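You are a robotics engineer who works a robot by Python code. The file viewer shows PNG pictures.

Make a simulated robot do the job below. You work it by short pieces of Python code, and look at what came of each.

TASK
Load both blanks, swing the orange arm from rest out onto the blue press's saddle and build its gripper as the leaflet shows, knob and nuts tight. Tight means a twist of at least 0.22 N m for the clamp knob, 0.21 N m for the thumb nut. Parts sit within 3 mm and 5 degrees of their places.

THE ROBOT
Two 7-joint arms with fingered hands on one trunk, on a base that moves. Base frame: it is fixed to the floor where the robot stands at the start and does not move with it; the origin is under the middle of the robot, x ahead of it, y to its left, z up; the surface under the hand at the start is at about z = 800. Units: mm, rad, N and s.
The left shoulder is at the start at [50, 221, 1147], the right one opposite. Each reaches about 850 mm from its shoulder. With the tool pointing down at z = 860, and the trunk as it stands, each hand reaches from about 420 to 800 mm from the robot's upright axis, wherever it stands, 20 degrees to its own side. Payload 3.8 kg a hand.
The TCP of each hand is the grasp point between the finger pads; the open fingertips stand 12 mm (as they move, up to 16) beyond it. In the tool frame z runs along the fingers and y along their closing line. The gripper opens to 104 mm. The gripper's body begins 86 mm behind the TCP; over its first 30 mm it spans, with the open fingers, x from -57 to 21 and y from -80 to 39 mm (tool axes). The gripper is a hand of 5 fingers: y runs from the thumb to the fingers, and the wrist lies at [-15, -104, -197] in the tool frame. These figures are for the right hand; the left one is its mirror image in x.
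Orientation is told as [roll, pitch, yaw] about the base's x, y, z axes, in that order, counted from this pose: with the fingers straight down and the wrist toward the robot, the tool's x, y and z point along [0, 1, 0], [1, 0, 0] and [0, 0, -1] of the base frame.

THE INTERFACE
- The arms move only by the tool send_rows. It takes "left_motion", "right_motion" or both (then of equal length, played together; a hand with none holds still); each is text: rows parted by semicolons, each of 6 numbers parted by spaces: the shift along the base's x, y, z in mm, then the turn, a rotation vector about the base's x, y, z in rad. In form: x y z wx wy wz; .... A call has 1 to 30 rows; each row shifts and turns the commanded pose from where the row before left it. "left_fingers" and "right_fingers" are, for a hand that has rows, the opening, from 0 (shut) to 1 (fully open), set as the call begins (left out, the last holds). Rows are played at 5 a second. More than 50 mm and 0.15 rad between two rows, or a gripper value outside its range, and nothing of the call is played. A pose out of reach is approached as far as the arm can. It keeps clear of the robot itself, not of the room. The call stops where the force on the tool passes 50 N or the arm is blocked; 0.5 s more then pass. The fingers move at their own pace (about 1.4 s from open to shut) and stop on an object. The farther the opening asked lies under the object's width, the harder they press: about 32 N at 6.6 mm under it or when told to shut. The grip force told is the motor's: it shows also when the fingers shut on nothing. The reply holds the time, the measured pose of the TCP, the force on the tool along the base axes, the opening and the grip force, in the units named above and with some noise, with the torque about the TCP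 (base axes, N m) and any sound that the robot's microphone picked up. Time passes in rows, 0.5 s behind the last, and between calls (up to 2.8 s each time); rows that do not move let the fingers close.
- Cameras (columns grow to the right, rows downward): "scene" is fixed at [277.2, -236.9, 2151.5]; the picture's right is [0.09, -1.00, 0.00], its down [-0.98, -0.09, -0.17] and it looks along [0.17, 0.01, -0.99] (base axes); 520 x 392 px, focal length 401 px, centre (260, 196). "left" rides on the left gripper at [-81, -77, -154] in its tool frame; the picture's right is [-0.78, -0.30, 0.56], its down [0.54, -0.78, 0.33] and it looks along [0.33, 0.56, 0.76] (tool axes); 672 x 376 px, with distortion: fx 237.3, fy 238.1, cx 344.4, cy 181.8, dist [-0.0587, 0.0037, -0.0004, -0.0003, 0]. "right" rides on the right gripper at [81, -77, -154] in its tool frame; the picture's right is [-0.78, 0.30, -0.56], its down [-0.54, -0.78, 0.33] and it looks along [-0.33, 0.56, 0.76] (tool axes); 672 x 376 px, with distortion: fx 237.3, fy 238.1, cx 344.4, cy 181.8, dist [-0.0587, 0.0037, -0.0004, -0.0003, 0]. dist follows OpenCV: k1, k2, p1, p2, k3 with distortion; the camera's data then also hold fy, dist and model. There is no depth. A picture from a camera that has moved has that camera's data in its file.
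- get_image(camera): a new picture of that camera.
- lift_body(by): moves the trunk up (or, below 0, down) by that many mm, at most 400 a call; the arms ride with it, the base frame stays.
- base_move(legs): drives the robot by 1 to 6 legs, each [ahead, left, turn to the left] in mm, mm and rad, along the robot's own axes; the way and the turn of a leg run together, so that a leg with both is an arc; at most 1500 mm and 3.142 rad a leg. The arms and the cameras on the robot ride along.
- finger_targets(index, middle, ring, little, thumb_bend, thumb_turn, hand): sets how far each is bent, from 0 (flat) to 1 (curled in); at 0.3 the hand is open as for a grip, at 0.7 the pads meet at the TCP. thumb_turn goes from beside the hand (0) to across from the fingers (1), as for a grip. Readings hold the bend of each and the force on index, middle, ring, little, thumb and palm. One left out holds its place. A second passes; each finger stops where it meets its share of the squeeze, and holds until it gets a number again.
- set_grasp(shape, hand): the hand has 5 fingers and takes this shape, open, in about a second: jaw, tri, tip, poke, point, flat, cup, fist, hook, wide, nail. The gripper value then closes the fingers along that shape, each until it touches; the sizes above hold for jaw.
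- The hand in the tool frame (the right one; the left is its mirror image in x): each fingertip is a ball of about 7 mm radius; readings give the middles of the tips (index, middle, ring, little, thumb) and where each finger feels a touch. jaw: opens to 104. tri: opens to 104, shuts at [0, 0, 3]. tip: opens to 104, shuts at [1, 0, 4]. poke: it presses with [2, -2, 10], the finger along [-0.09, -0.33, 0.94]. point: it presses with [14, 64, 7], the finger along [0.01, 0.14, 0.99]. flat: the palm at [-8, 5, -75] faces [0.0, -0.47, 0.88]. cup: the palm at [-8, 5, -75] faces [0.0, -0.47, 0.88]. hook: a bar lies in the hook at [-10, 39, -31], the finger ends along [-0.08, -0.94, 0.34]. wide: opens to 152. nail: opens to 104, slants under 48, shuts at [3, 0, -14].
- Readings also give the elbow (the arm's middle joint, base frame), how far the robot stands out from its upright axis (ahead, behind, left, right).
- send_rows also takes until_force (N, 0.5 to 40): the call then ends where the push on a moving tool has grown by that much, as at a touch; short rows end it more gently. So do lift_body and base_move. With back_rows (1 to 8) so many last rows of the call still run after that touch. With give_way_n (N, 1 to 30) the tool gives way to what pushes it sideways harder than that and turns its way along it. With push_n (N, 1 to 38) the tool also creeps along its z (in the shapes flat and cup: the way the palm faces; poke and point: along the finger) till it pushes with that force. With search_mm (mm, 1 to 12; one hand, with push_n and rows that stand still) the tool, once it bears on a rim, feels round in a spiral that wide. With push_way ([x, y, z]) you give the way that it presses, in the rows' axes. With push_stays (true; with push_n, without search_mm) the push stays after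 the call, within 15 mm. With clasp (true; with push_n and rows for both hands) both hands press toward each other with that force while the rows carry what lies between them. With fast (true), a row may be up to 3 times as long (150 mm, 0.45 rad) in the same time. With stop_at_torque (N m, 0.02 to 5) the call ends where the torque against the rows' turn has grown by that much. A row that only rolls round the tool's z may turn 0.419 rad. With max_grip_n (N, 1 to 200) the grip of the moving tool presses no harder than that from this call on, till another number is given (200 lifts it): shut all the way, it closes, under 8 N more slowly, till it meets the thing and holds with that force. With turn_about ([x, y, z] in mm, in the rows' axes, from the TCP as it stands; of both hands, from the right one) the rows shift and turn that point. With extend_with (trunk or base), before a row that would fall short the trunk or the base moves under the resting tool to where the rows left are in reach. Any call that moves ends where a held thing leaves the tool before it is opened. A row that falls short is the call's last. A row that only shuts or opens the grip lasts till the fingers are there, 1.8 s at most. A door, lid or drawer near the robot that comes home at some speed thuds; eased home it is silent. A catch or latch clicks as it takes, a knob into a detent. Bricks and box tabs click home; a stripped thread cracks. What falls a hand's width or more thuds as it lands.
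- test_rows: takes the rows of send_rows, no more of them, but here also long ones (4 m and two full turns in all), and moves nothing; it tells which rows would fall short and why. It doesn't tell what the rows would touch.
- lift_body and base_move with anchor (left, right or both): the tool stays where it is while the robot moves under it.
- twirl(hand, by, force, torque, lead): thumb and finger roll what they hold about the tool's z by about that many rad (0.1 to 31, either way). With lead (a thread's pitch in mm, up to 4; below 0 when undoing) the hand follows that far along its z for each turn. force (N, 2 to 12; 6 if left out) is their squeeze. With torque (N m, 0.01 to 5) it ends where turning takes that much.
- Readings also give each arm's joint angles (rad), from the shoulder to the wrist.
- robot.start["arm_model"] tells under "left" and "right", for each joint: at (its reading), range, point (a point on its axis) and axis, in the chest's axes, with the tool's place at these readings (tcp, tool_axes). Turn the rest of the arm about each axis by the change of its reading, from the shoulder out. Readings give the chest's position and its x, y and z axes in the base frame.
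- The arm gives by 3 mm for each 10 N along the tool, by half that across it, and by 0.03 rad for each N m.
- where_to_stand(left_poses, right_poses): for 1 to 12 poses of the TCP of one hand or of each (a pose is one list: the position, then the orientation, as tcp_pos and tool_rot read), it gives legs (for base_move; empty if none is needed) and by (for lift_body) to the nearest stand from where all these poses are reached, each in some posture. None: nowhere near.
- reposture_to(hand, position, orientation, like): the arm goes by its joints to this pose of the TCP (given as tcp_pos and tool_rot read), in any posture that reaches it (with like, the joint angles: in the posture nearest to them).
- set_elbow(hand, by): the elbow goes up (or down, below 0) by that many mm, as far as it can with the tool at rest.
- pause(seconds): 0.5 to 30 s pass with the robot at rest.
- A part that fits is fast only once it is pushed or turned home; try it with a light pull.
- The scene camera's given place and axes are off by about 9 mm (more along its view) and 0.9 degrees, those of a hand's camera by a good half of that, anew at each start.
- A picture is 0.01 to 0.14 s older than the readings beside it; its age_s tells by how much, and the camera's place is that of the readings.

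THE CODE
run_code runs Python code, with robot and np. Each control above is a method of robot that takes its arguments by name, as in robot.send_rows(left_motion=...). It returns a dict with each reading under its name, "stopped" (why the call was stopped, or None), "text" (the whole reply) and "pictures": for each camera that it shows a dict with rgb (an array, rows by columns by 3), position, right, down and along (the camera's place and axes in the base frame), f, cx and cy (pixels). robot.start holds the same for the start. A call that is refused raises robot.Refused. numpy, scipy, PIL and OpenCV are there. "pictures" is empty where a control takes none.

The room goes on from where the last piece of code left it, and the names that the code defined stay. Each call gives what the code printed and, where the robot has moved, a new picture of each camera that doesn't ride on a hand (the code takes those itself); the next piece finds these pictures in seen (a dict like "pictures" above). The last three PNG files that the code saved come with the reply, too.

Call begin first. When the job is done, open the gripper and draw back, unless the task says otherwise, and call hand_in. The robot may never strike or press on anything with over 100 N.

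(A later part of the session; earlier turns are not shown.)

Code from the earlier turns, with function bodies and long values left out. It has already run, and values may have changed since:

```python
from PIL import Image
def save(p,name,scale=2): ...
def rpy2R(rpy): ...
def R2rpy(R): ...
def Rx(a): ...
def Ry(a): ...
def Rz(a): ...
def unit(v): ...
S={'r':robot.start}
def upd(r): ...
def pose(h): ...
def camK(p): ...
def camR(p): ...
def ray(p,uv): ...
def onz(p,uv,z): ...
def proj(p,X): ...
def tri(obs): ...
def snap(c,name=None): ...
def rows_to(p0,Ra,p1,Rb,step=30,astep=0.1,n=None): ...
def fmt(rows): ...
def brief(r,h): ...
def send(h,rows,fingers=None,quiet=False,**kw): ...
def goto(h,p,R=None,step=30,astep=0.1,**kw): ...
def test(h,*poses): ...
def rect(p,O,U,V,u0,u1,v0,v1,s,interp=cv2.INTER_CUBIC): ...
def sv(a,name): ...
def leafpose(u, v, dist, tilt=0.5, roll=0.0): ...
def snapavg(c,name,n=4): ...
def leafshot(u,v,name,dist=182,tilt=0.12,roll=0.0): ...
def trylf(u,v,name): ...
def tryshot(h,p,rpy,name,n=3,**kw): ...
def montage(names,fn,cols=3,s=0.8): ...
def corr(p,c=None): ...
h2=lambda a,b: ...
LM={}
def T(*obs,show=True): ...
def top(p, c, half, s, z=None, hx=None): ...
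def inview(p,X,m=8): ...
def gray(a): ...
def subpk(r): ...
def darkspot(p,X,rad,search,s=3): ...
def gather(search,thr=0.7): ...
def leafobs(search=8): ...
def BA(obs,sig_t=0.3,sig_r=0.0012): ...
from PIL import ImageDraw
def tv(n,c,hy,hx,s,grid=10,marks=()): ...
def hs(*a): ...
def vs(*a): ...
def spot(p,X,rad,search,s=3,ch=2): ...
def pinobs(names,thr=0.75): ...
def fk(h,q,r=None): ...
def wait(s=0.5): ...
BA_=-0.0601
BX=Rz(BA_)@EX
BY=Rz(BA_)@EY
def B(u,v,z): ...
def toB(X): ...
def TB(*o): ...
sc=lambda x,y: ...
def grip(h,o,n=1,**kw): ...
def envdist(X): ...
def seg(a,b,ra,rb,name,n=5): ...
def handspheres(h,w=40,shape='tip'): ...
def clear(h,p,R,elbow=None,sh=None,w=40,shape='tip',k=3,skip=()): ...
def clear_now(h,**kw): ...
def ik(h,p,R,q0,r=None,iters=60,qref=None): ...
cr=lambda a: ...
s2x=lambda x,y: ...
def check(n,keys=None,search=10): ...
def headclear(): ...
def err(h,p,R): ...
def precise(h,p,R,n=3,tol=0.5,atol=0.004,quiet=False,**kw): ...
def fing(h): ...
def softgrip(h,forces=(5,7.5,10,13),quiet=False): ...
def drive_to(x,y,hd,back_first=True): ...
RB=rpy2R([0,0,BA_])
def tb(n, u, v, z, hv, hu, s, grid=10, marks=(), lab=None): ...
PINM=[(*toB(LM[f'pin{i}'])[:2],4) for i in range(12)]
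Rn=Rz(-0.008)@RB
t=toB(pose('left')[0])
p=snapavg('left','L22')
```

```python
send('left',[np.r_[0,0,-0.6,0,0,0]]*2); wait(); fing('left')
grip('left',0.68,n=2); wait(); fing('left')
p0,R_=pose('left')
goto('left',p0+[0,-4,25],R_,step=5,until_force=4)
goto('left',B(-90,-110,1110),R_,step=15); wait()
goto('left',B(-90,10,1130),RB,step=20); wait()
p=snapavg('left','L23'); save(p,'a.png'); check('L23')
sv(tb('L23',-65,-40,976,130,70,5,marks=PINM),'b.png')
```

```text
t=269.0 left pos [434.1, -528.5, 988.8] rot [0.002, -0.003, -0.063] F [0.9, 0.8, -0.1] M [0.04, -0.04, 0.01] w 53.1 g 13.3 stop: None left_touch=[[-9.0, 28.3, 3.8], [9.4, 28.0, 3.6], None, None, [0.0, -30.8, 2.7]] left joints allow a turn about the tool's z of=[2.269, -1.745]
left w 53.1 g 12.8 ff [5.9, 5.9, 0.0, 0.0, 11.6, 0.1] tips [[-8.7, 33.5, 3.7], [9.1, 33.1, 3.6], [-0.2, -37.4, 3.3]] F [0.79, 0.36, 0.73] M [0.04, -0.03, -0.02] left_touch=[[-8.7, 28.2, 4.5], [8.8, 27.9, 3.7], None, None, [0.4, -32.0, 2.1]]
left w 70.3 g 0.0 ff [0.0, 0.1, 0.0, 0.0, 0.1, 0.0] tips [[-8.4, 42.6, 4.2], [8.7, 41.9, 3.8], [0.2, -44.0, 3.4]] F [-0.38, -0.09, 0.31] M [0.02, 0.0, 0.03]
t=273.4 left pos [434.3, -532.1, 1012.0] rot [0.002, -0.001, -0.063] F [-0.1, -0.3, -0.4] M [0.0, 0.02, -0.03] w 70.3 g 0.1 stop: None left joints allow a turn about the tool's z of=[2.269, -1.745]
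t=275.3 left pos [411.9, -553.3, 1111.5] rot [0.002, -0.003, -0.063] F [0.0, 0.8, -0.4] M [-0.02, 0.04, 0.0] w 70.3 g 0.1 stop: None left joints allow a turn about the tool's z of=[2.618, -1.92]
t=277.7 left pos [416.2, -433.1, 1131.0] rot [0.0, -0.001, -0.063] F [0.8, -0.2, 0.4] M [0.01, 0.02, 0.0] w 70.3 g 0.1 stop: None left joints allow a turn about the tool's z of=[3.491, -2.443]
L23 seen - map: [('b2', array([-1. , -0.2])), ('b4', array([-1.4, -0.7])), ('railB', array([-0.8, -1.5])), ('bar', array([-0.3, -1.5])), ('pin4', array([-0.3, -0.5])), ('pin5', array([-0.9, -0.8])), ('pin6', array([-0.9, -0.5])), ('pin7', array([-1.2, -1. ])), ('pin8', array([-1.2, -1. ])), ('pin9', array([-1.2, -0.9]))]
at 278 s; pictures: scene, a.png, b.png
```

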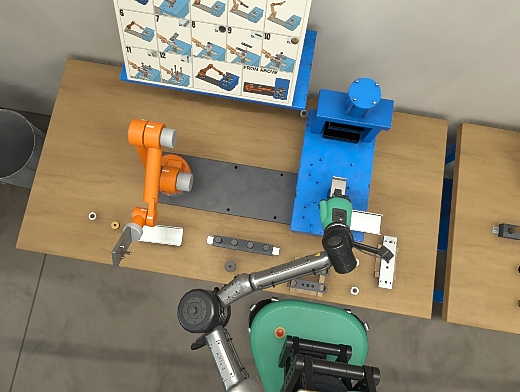

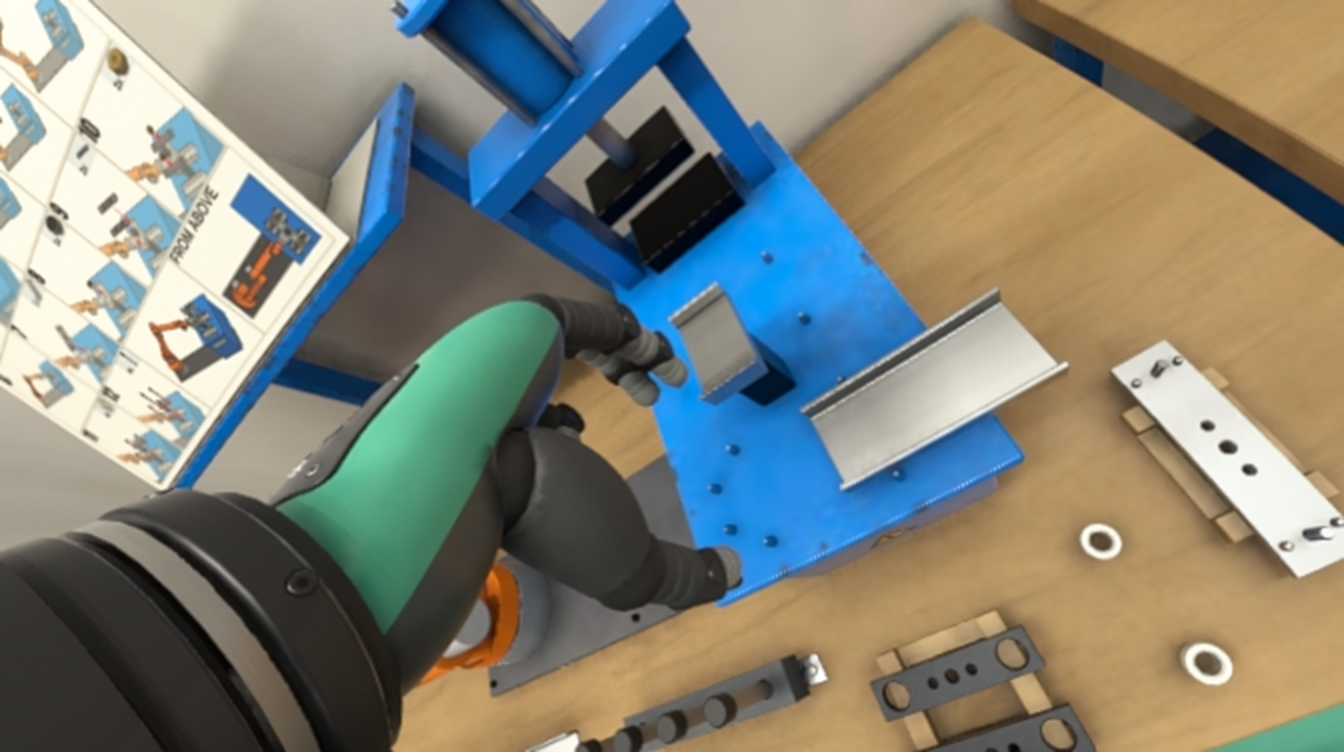

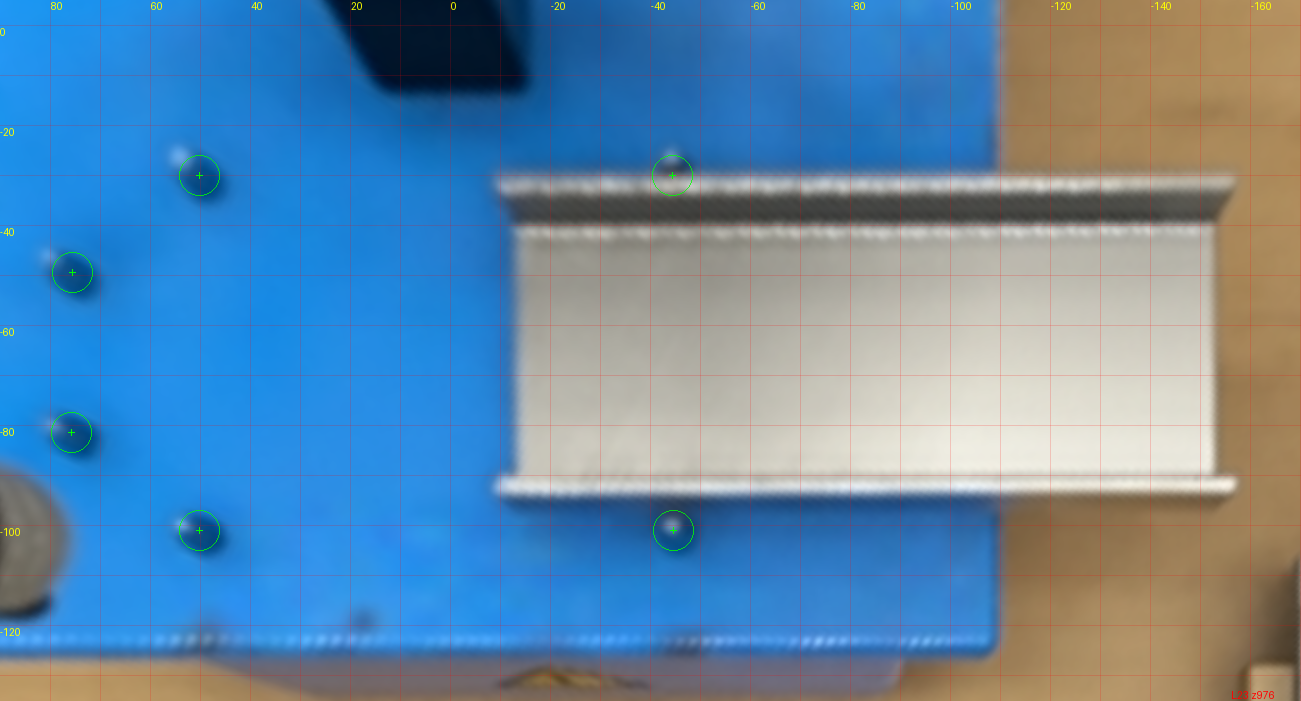

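```python
goto('left',B(-130,190,1200),RB,step=25); print(clear_now('left'))
upd(robot.set_grasp(shape='tip',hand='right'))
grip('right',0.72)
test('right',(B(-120,-250,1200),RB),(B(-66,-145,1030),RB),(B(-66,-145,988),RB),(B(-66,-62,988),RB))
print(clear('right',B(-66,-62,988),RB,w=60))
goto('right',B(-120,-250,1200),RB,step=35); print(clear_now('right'))
precise('right',B(-66,-145,1025),RB,step=20); print(clear_now('right'))
p=snapavg('right','R20'); check('R20'); save(p,'a.png'); t=toB(pose('right')[0])
sv(tb('R20',-65,-40,992,130,70,5,marks=[(t[0],t[1])]),'b.png')
```

```text
t=280.3 left pos [388.5, -251.3, 1200.9] rot [-0.001, 0.004, -0.067] F [-0.7, 0.3, 0.2] M [0.03, 0.01, 0.01] w 70.3 g 0.0 stop: None left joints allow a turn about the tool's z of=[3.316, -2.618]
[(160, 'o_pl', 'elbow'), (220, 'o_el', 'knuckle'), (228, 'saddle', 'finger')]
every row is in reach
right fingertips at the last pose, as now bent (base frame): [[482.0, -509.0, 984.0], [433.0, -515.0, 1035.0], [429.0, -531.0, 1044.0], [428.0, -542.0, 1050.0], [392.0, -504.0, 985.0]]
[(27, 'saddle', 'palm'), (34, 'post', 'finger'), (37, 'bed', 'thumb')]
t=286.0 right pos [373.7, -691.2, 1199.3] rot [0.001, 0.005, -0.061] F [0.1, -0.2, -0.7] M [0.04, 0.01, 0.04] w 77.0 g 0.0 stop: None right joints allow a turn about the tool's z of=[2.443, -3.491]
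[(271, 'saddle', 'finger'), (287, 'post', 'finger'), (289, 'bed', 'finger')]
right at [ 431.6 -588.1 1022.8] err [ 0.51 -1.47  2.2 ] [ 1.7  -5.11 -1.1 ] F [0.29, 0.32, 0.02]
[(82, 'bed', 'thumb'), (111, 'saddle', 'palm'), (116, 'post', 'finger')]
R20 seen - map: [('railB', array([-0.3, -1.7])), ('bar', array([-0.6, -1.3])), ('pin4', array([-1.6, -1. ])), ('pin5', array([-0.8, -1.4])), ('pin6', array([-1.4, -1.4])), ('pin7', array([-1.5, -1.8])), ('pin8', array([-1. , -1.6])), ('pin9', array([-1.4, -1.3]))]
at 292 s; pictures: scene, a.png, b.png
```

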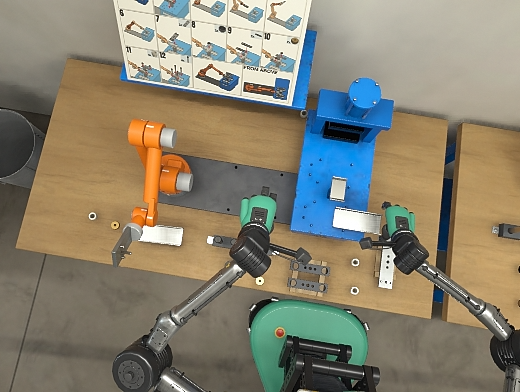

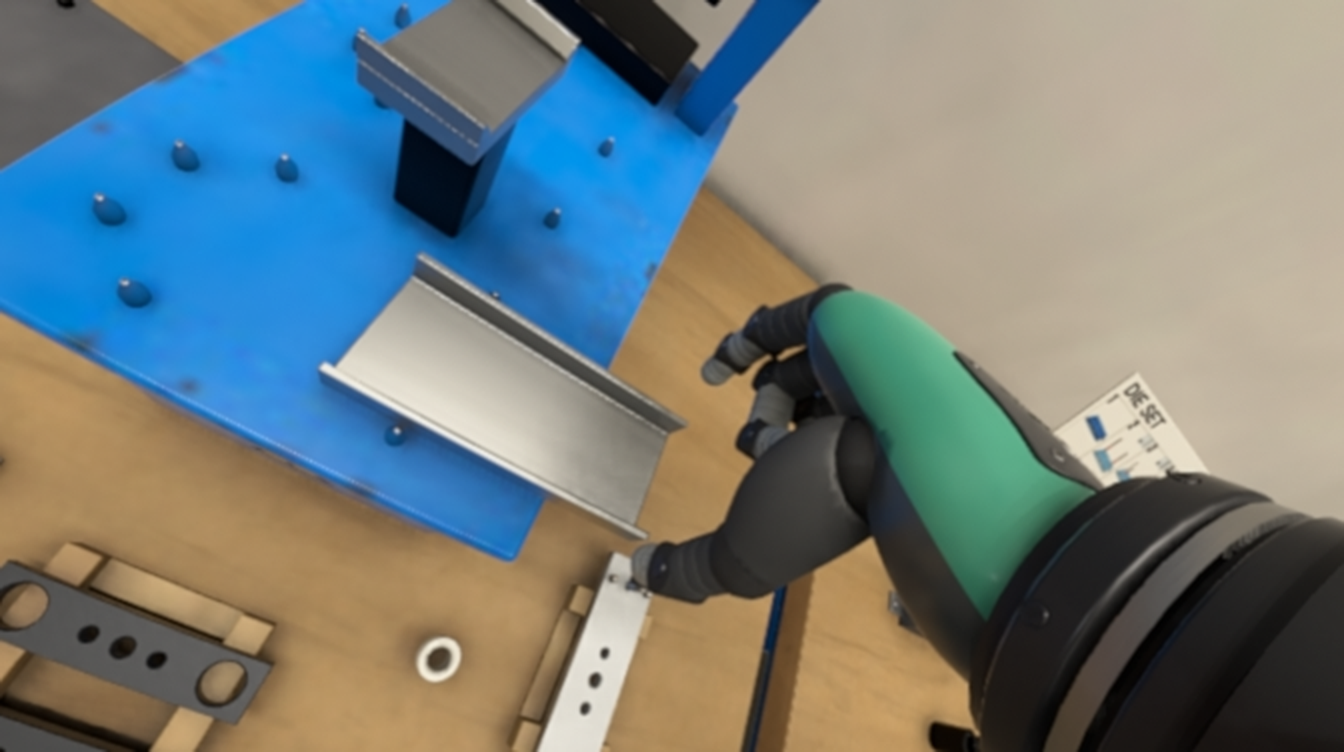

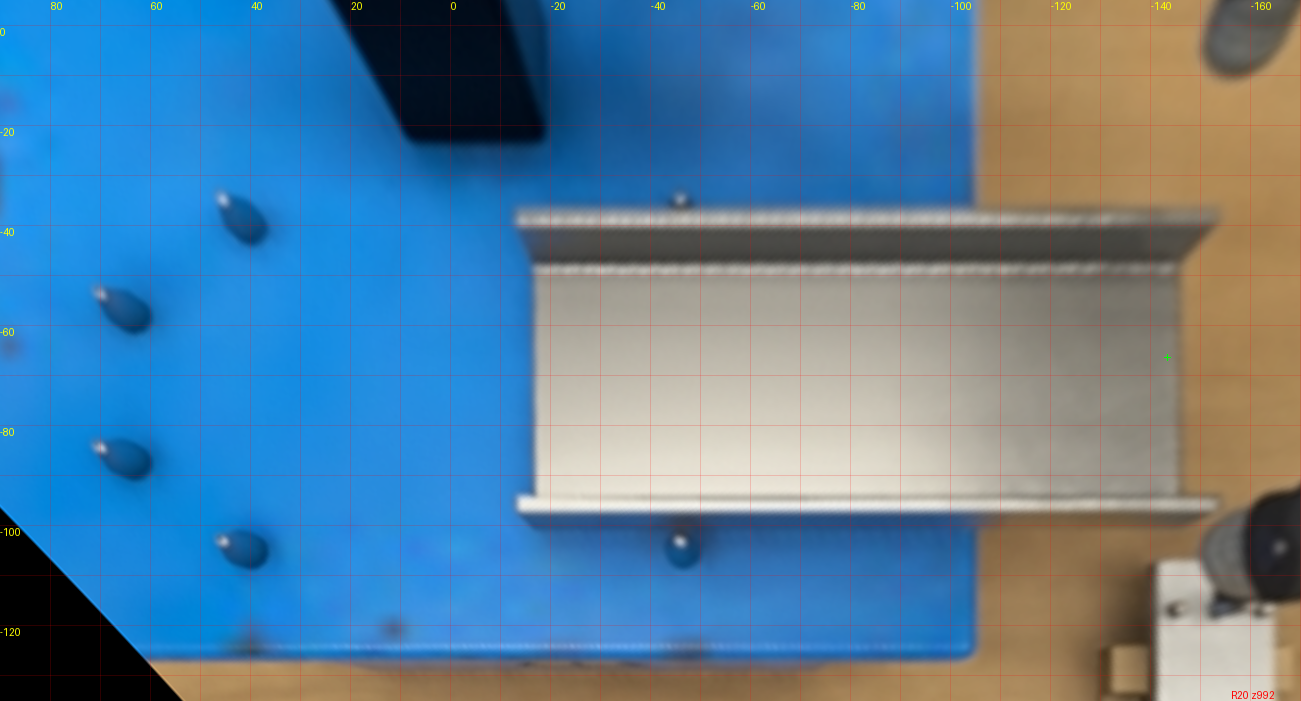

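```python
def precise(h,p,R,n=4,tol=0.6,atol=0.005,quiet=False,gain=0.6,**kw):
    p=np.array(p,float)
    r=goto(h,p,R,quiet=True,**kw)
    if r['stopped']: return r
    for i in range(n):
        wait(0.5); d,w=err(h,p,R)
        if np.abs(d).max()<tol and np.abs(w).max()<atol: break
        if np.abs(d).max()>8: print('large error',d); break
        r=send(h,[np.r_[d,w]*gain],quiet=True)
    else: wait(0.5)
    d,w=err(h,p,R)
    if not quiet: print(h,'at',pose(h)[0],'bench',toB(pose(h)[0]),'err',d,w*1000,'F',S['r'].get(h+'_mean force'))
    return S['r']
goto('right',B(-66.5,-146,1003),RB,step=6,quiet=True)
precise('right',B(-66.5,-146,989),RB,step=3,until_force=2)
grip('right',0.64); softgrip('right',(4,6))
def row(d,w=(0,0,0)): return np.r_[np.array(d,float),np.array(w,float)]
r=send('right',[row(BY*4)]*12,until_force=5); wait(); fing('right'); print(toB(pose('right')[0]))
p=snapavg('right','R21'); check('R21'); save(p,'a.png')
sv(tb('R21',-65,-20,992,130,70,5),'b.png')
```

```text
right at [ 431.9 -590.3  989.3] bench [ -66.17 -145.74  989.3 ] err [-0.35 -0.24 -0.3 ] [ 0.12  2.   -0.1 ] F [0.26, -0.05, -0.12]
right w 55.0 g 5.4 ff [5.5, 0.0, 0.1, 0.0, 5.5, 0.0] tips [[0.0, 34.1, 3.6], [0.4, -37.5, 3.1]] F [0.19, 0.04, -0.24] M [-0.02, -0.03, 0.0] right_touch=[[-0.3, 28.6, 3.9], None, None, None, [0.0, -30.5, 2.8]]
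t=305.5 right pos [433.4, -542.8, 989.4] rot [-0.001, -0.003, -0.061] F [1.3, -0.2, 0.1] M [-0.02, 0.0, -0.01] w 55.2 g 6.3 stop: None right_touch=[[0.1, 29.4, 3.0], None, None, None, [0.2, -31.0, 2.9]] right joints allow a turn about the tool's z of=[1.571, -2.094]
right w 55.4 g 5.8 ff [5.3, 0.1, 0.0, 0.0, 5.6, 0.0] tips [[0.0, 34.1, 3.6], [0.4, -37.5, 3.1]] F [-0.25, 0.31, 0.22] M [-0.01, 0.05, -0.01] right_touch=[[0.1, 29.4, 3.8], None, None, None, [0.2, -30.7, 3.3]]
[-67.52 -98.23 989.5 ]
R21 seen - map: [('railB', array([0.2, 0.8])), ('bar', array([0.4, 1.2])), ('pin0', array([-1.4,  1. ])), ('pin1', array([-1.2,  1. ])), ('pin3', array([-0.5,  1.2])), ('pin4', array([-1.8,  1.7])), ('pin5', array([-0.6,  1.1])), ('pin6', array([-0.3,  1.1])), ('pin7', array([-0.4,  0.8])), ('pin8', array([-0.2,  0.5])), ('pin9', array([-0.2,  1.2]))]
at 306 s; pictures: scene, a.png, b.png
```

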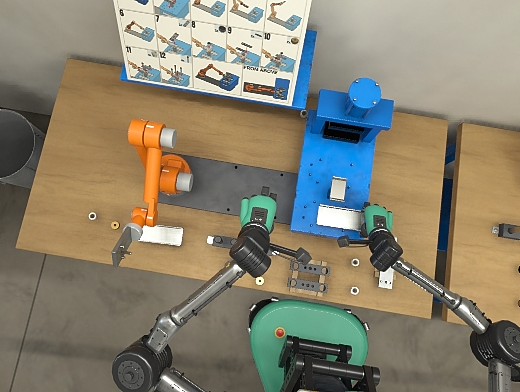

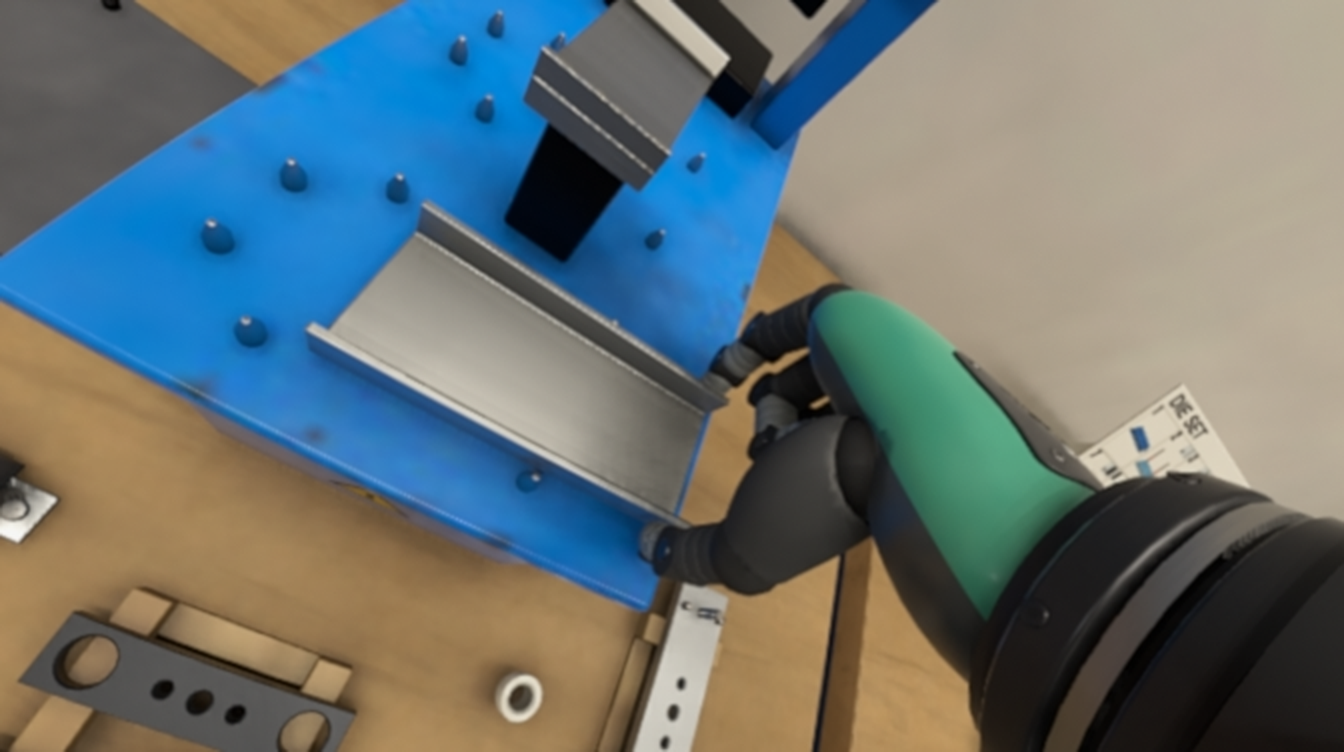

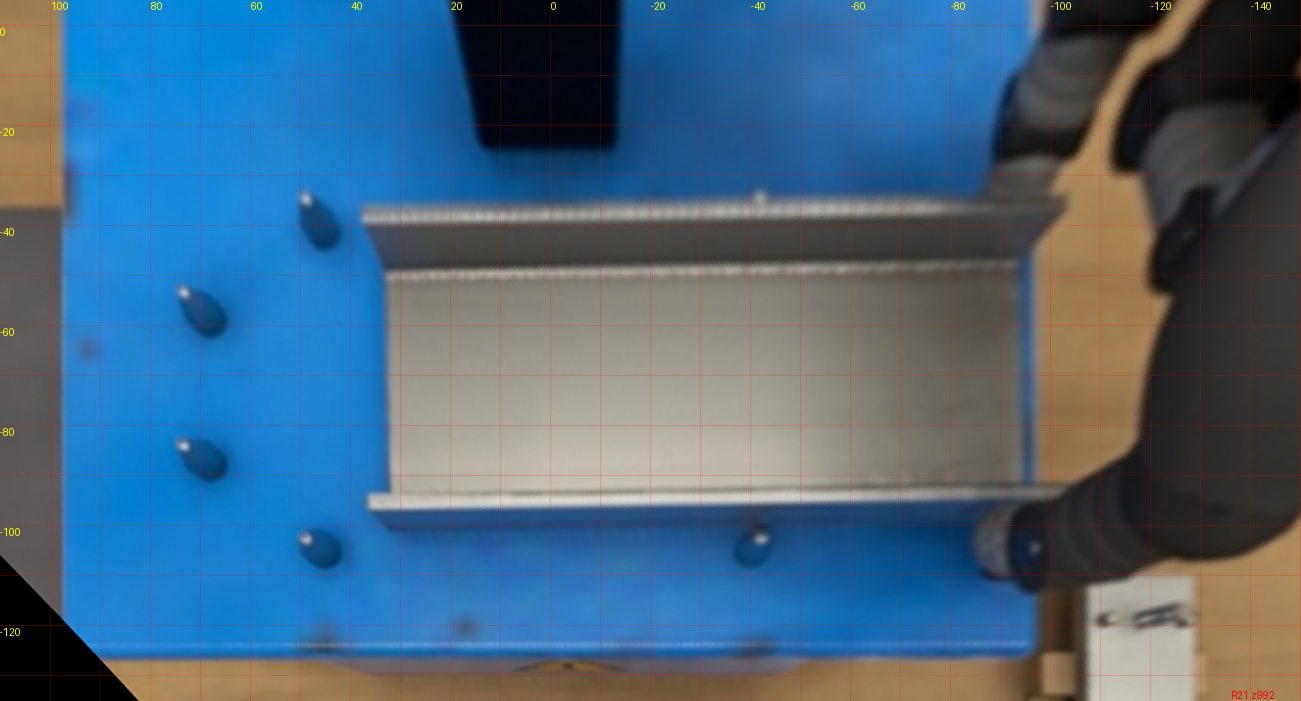

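```python
r=send('right',[row(BY*2)]*16,until_force=4); wait(); fing('right'); print(toB(pose('right')[0]))
p=snapavg('right','R22'); check('R22'); save(p,'a.png')
sv(vs(tb('R22',-65,0,992,110,60,6),tb('R22',-65,0,977,110,60,6,marks=PINM)),'b.png')
```

```text
t=308.4 right pos [435.6, -528.3, 988.0] rot [0.0, -0.004, -0.056] F [1.0, -1.2, 0.4] M [0.0, -0.01, 0.04] w 54.5 g 6.2 stop: stopped in row 10 (right hand): the force on the tool changed by as much as was asked; the commanded pose now lies on the row's line, as far along as the tool got right_touch=[[-0.4, 28.8, 4.5], None, None, None, [-1.2, -31.0, 3.6]] right joints allow a turn about the tool's z of=[1.396, -2.094] stopped in row 10 (right hand)=the force on the tool changed by as much as was asked; the commanded pose now lies on the row's line, as far along as the tool got
right w 54.5 g 6.4 ff [5.7, 0.0, 0.1, 0.0, 5.7, 0.1] tips [[0.0, 34.1, 3.6], [-0.1, -36.5, 2.2]] F [-0.34, -1.26, -0.11] M [0.03, -0.02, 0.06] right_touch=[[0.0, 28.7, 4.0], None, None, None, [0.1, -31.0, 2.5]]
[-66.57 -84.15 988.7 ]
R22 seen - map: [('railB', array([-0.2, -0.7])), ('bar', array([-0.6, -0.9])), ('pin0', array([-0.6, -0.9])), ('pin1', array([-0.5, -0.9])), ('pin2', array([-0.8, -0.8])), ('pin3', array([ 0. , -0.8])), ('pin5', array([-0.3, -1.2])), ('pin6', array([-0.1, -0.6])), ('pin7', array([-0.4, -0.9]))]
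at 309 s; pictures: scene, a.png, b.png
```

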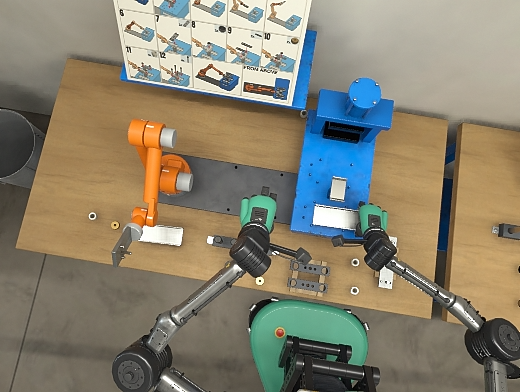

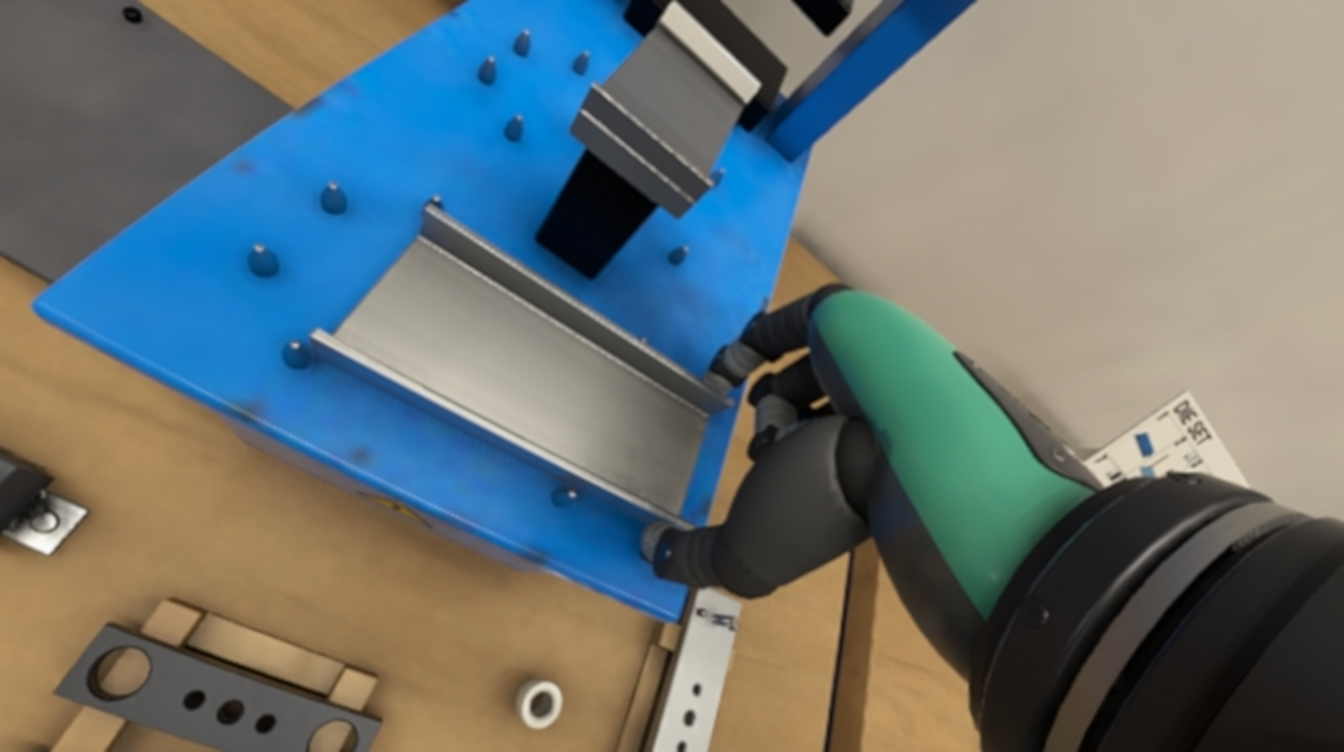

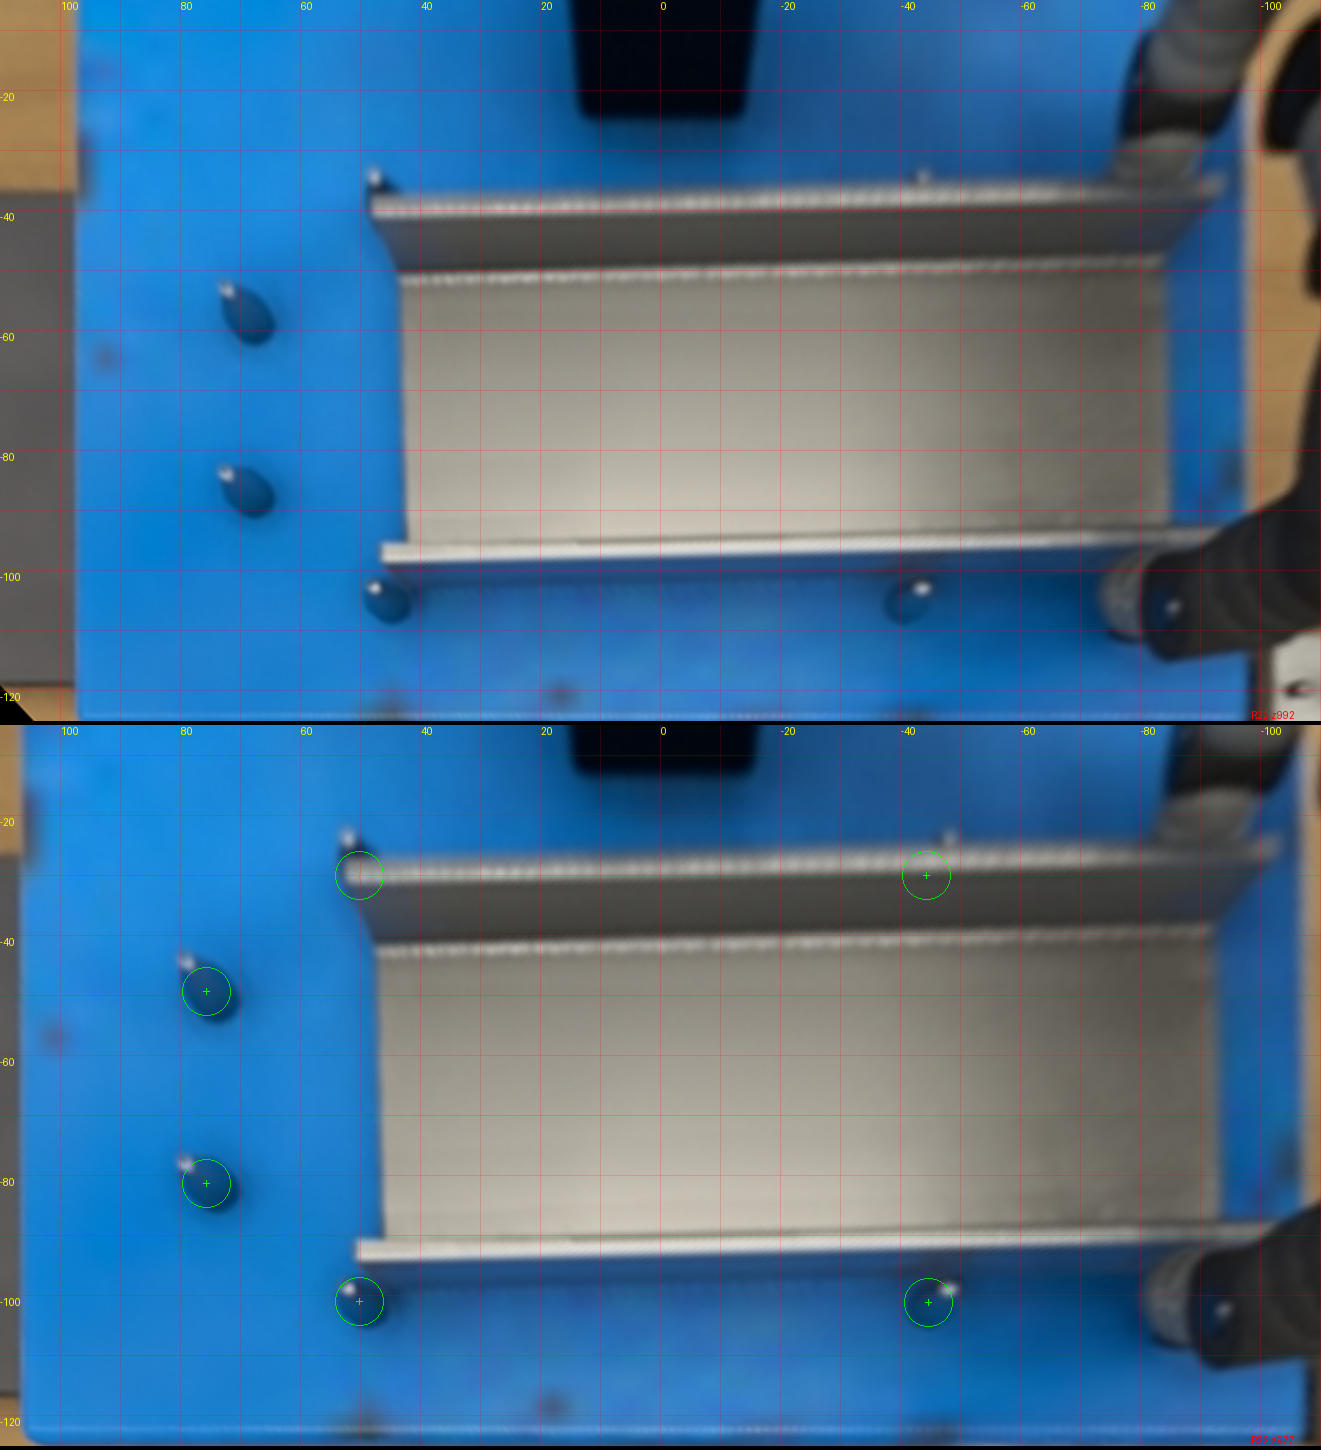

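```python
send('right',[row(-BY*1.5)]*2,quiet=True)
send('right',[row(-BX*0.25,[0,0,-0.008])]*3); wait()
p=snapavg('right','R23'); check('R23'); a=tb('R23',-65,0,992,110,45,6)
r=send('right',[row(BY*2)]*11,until_force=4); wait(); fing('right'); print(toB(pose('right')[0]))
p=snapavg('right','R24'); check('R24')
sv(vs(a,tb('R24',-65,0,992,110,45,6),tb('R24',-65,0,977,110,45,6,marks=PINM)),'b.png')
```

```text
t=311.0 right pos [434.3, -531.2, 987.6] rot [-0.003, -0.003, -0.08] F [-0.8, 0.4, -0.3] M [0.0, -0.02, 0.05] w 54.5 g 5.9 stop: None right_touch=[[0.3, 29.6, 3.8], None, None, None, [1.4, -31.3, 3.4]] right joints allow a turn about the tool's z of=[1.396, -2.094]
R23 seen - map: [('railB', array([-0.2, -0. ])), ('bar', array([-0.4, -0.3])), ('pin0', array([-1. ,  0.1])), ('pin1', array([-0.7,  0.2])), ('pin2', array([-1.2,  0.2])), ('pin3', array([-0.2,  0.3])), ('pin5', array([-0.2, -0.1])), ('pin6', array([-0.2,  0.3])), ('pin7', array([-0.5, -0.1])), ('pin8', array([-0.6, -0.5]))]
t=314.0 right pos [435.8, -508.9, 989.3] rot [-0.003, -0.003, -0.08] F [0.3, -0.3, 1.2] M [0.01, 0.01, -0.03] w 54.7 g 6.1 stop: None right_touch=[[0.2, 29.0, 4.5], None, None, None, [-0.1, -31.2, 3.3]] right joints allow a turn about the tool's z of=[1.396, -2.094]
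right w 54.7 g 5.6 ff [5.6, 0.0, 0.0, 0.0, 5.5, 0.0] tips [[0.7, 33.2, 4.0], [-0.1, -36.9, 3.2]] F [0.05, -0.09, 0.22] M [-0.01, 0.01, 0.0] right_touch=[[-0.2, 28.8, 4.6], None, None, None, [-0.1, -31.0, 2.8]]
[-67.16 -64.25 989.4 ]
R24 seen - map: [('b3', array([0.2, 0.8])), ('railB', array([0.8, 0.4])), ('bar', array([-0.5, -0.2])), ('pin0', array([-0.3,  0.5])), ('pin1', array([-0.3,  0.5])), ('pin2', array([-0.4,  0.4])), ('pin3', array([0.2, 0.5])), ('pin5', array([-0.2, -0.2])), ('pin6', array([0.3, 0.3])), ('pin7', array([-0.3,  0.3]))]
at 315 s; pictures: scene, b.png
```

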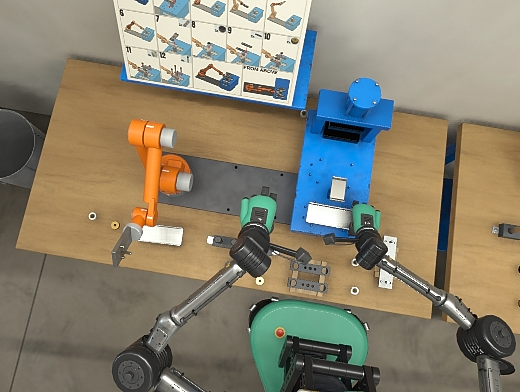

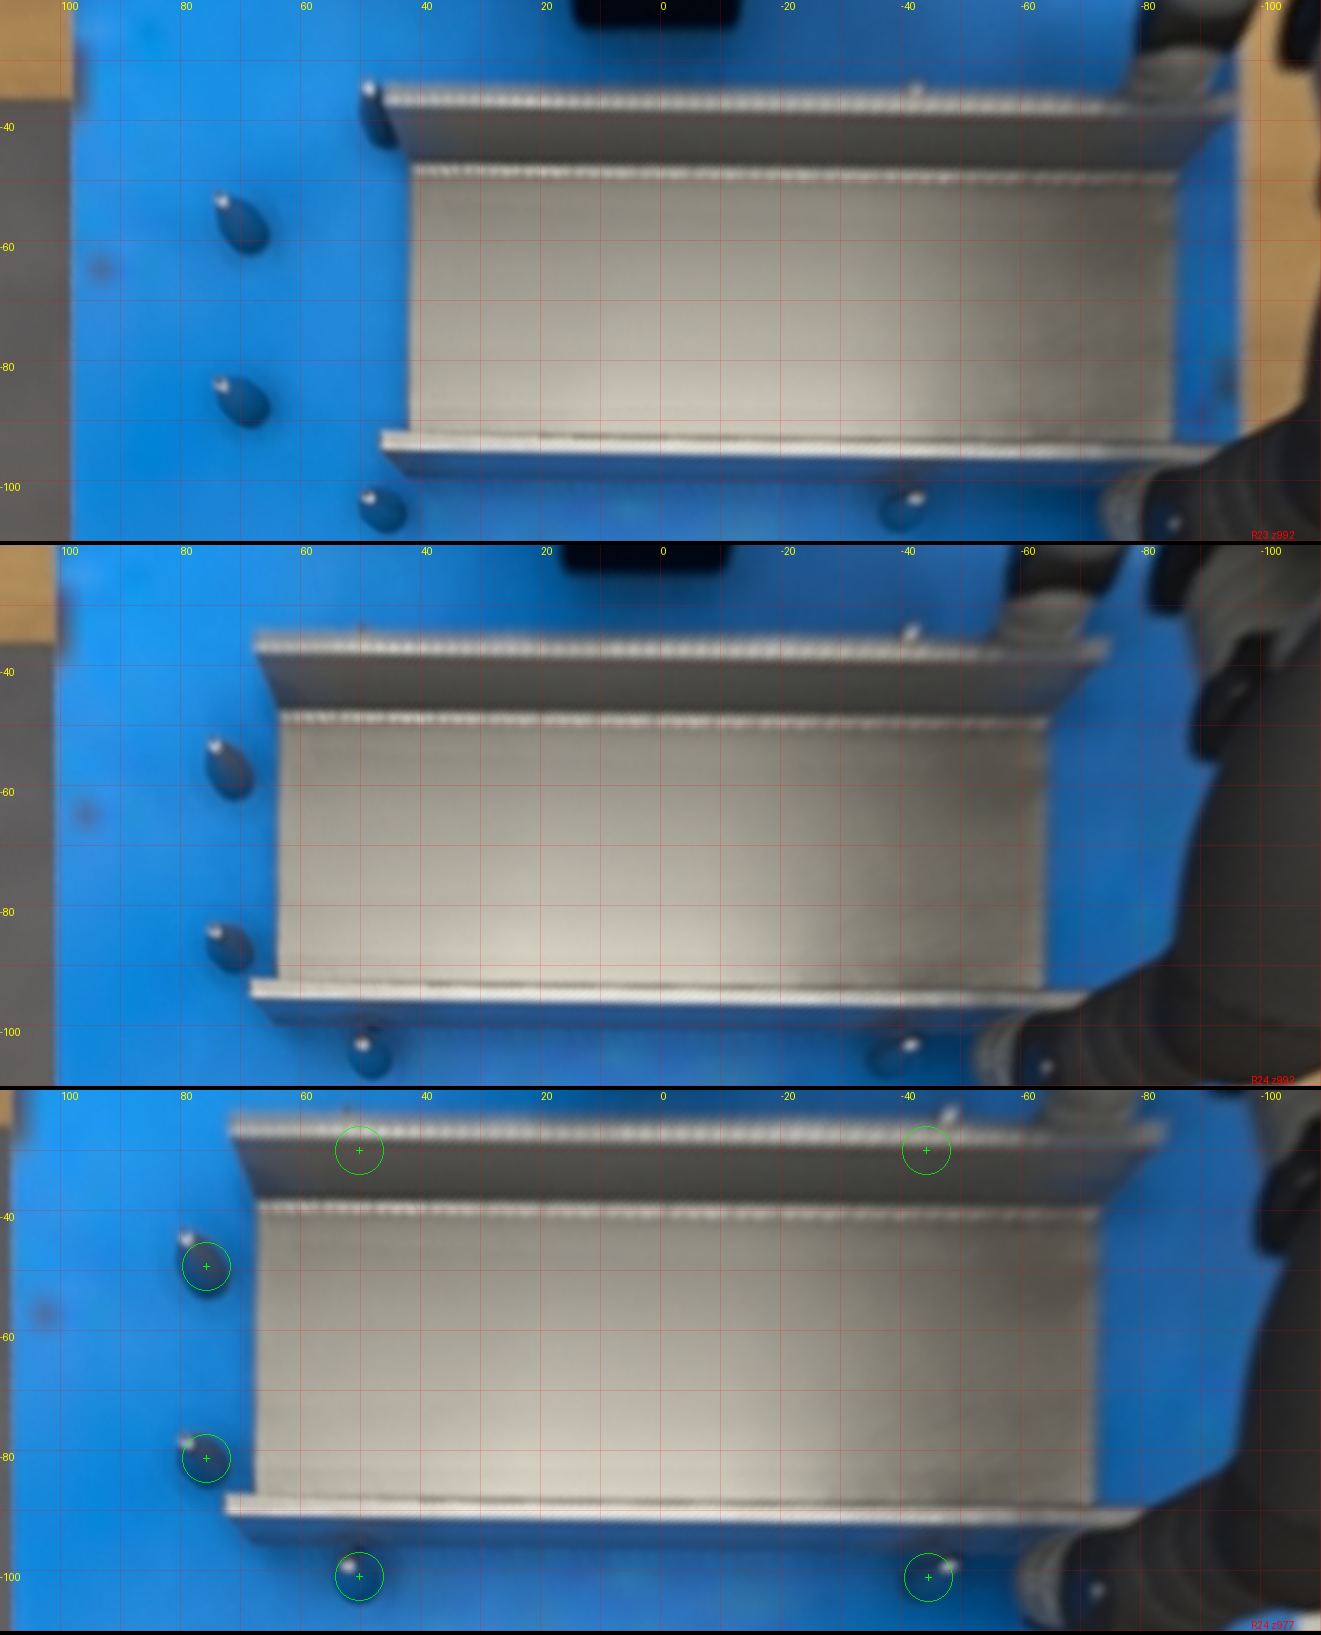

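```python
r=send('right',[row(BY*1.1)]*3,until_force=3); wait()
grip('right',0.66,n=2); wait(); fing('right')
p=snapavg('right','R25'); check('R25')
sv(vs(tb('R25',-65,0,992,110,45,6),tb('R25',-65,0,977,110,45,6,marks=PINM+[(-65.65,0,30,70)])),'b.png')
```

```text
t=315.4 right pos [435.7, -505.8, 989.5] rot [-0.003, -0.003, -0.082] F [-0.3, -0.7, 0.9] M [-0.02, 0.01, 0.04] w 54.7 g 5.7 stop: None right_touch=[[0.0, 29.4, 3.5], None, None, None, [0.2, -30.8, 3.1]] right joints allow a turn about the tool's z of=[1.222, -2.094]
right w 69.2 g 0.0 ff [0.0, 0.0, 0.1, 0.1, 0.0, 0.0] tips [[0.0, 41.3, 3.7], [-0.1, -43.0, 2.7]] F [-0.25, -0.02, 0.18] M [0.0, 0.0, -0.01]
R25 seen - map: [('b3', array([1.3, 0. ])), ('railB', array([2. , 0.4])), ('bar', array([-0.1, -0.6])), ('pin0', array([0.7, 0. ])), ('pin1', array([ 0.7, -0.1])), ('pin2', array([ 0.6, -0.1])), ('pin3', array([0.9, 0.1])), ('pin5', array([ 0.5, -0.6])), ('pin6', array([ 1. , -0.5])), ('pin7', array([ 0.3, -1.3]))]
at 318 s; pictures: scene, b.png
```

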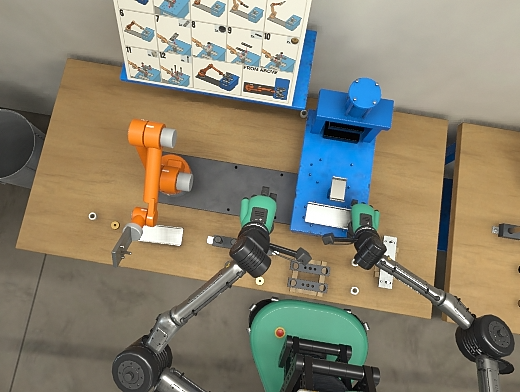

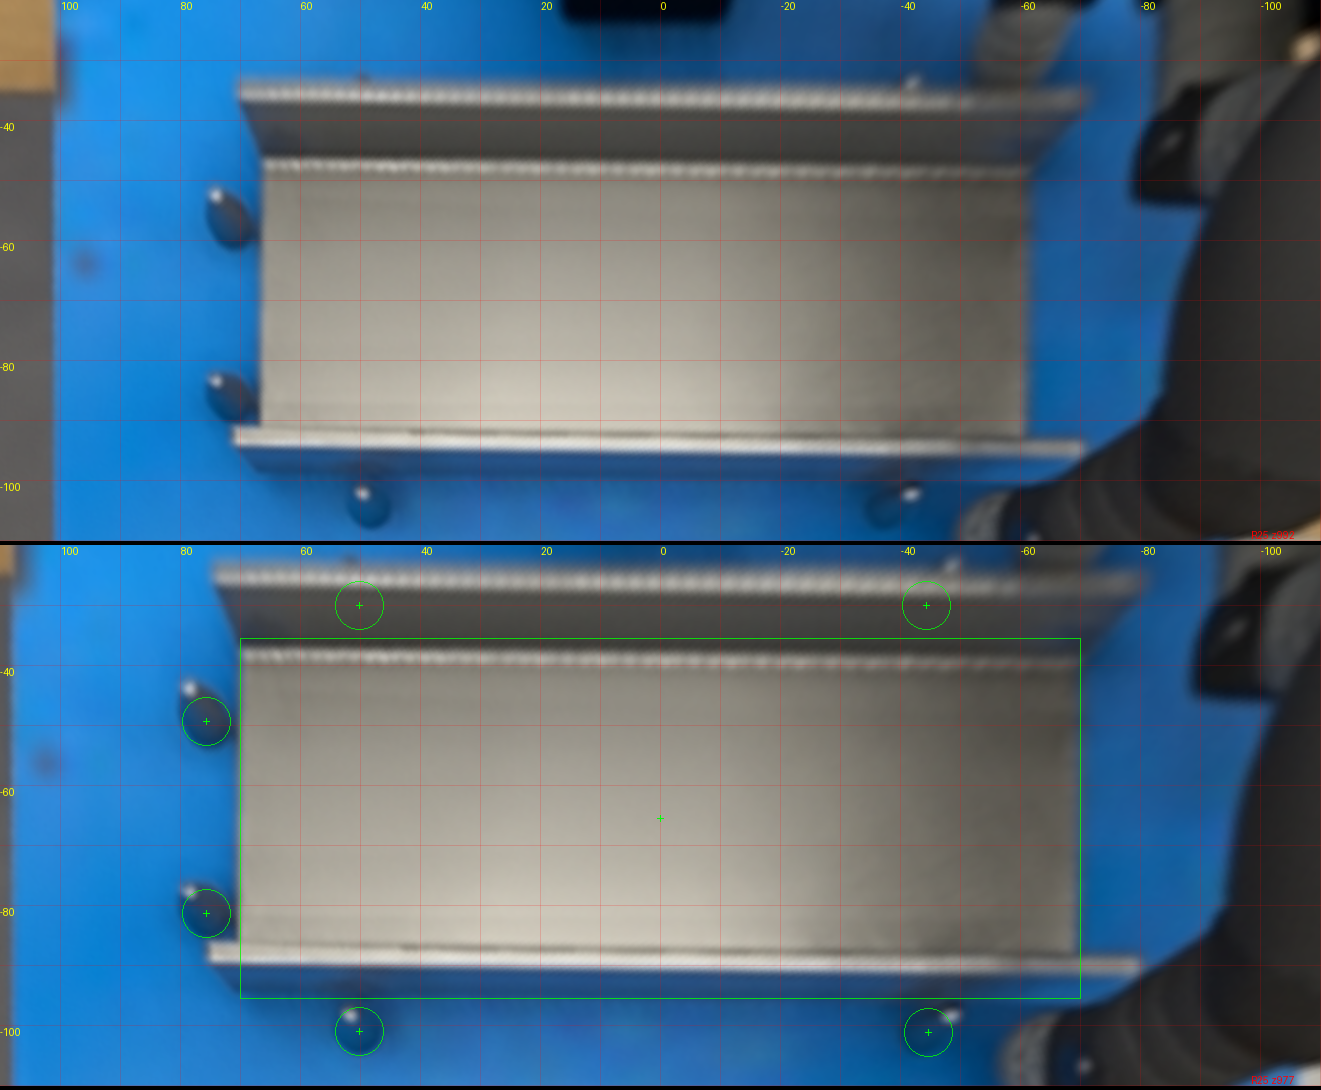

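```python
goto('right',B(-67,-75,1015),RB,step=5,until_force=4,quiet=True)
goto('right',B(-120,-150,1150),RB,step=20,quiet=True)
goto('right',B(-220,-230,1280),RB,step=30)
goto('left',B(-200,230,1380),RB,step=30)
print(S['r']['left_elbow'],S['r']['right_elbow'])
upd(robot.set_grasp(shape='tri',hand='right'))
drive_to(-170,170,0.0)
print(pose('left')[0],clear_now('left'),pose('right')[0],clear_now('right'),headclear())
Rb1=rpy2R([0,0,-0.005])
path=[([210,-60,1150],Rb1),([200,-20,900],Rb1),([250,60,860],Rb1),([344.5,82.5,850],Rb1),([344.5,82.5,813],Rb1)]
test('right',*path)
for p_,R_ in path: print(clear('right',np.array(p_,float),R_,w=80,shape='tri'))
```

```text
t=324.1 right pos [273.7, -664.8, 1278.6] rot [0.0, 0.001, -0.065] F [0.9, 0.3, 0.2] M [0.0, 0.01, 0.02] w 69.2 g 0.1 stop: None right joints allow a turn about the tool's z of=[2.269, -3.84]
t=326.1 left pos [319.2, -206.1, 1378.1] rot [-0.002, 0.005, -0.058] F [-0.2, 0.5, -0.2] M [-0.02, 0.0, -0.01] w 70.3 g 0.1 stop: None left joints allow a turn about the tool's z of=[1.571, -1.745]
[64.2, -33.9, 1326.3] [92.9, -967.2, 1348.6]
base [-162.5, 176.4, -0.006] stop None
[ 240.6  503.2 1380.3] [(425, 'o_pl', 'finger'), (483, 'o_wr', 'finger'), (499, 'o_el', 'finger')] [ 213.9   43.1 1278.7] [(60, 'o_pl', 'finger'), (205, 'o_wr', 'finger'), (214, 'o_fore', 'finger')] [(297, 'o_pl'), (412, 'o_wr')]
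every row is in reach
right fingertips at the last pose, as now bent (base frame): [[401.0, 92.0, 809.0], [404.0, 75.0, 809.0], [338.0, 59.0, 870.0], [337.0, 48.0, 876.0], [286.0, 84.0, 812.0]]
[(86, 'o_pl', 'finger'), (128, 'o_wr', 'finger'), (146, 'o_fore', 'finger')]
[(82, 'rack', 'finger'), (124, 'table', 'finger'), (145, 'o_wr', 'finger')]
[(84, 'table', 'finger'), (101, 'rack', 'knuckle'), (107, 'o_pl', 'wrist')]
[(42, 'o_pl', 'wrist'), (48, 'o_wr', 'wrist'), (56, 'o_fore', 'wrist')]
[(36, 'table', 'thumb'), (67, 'o_pl', 'wrist'), (67, 'o_tur', 'finger')]
at 333 s; pictures: scene
```

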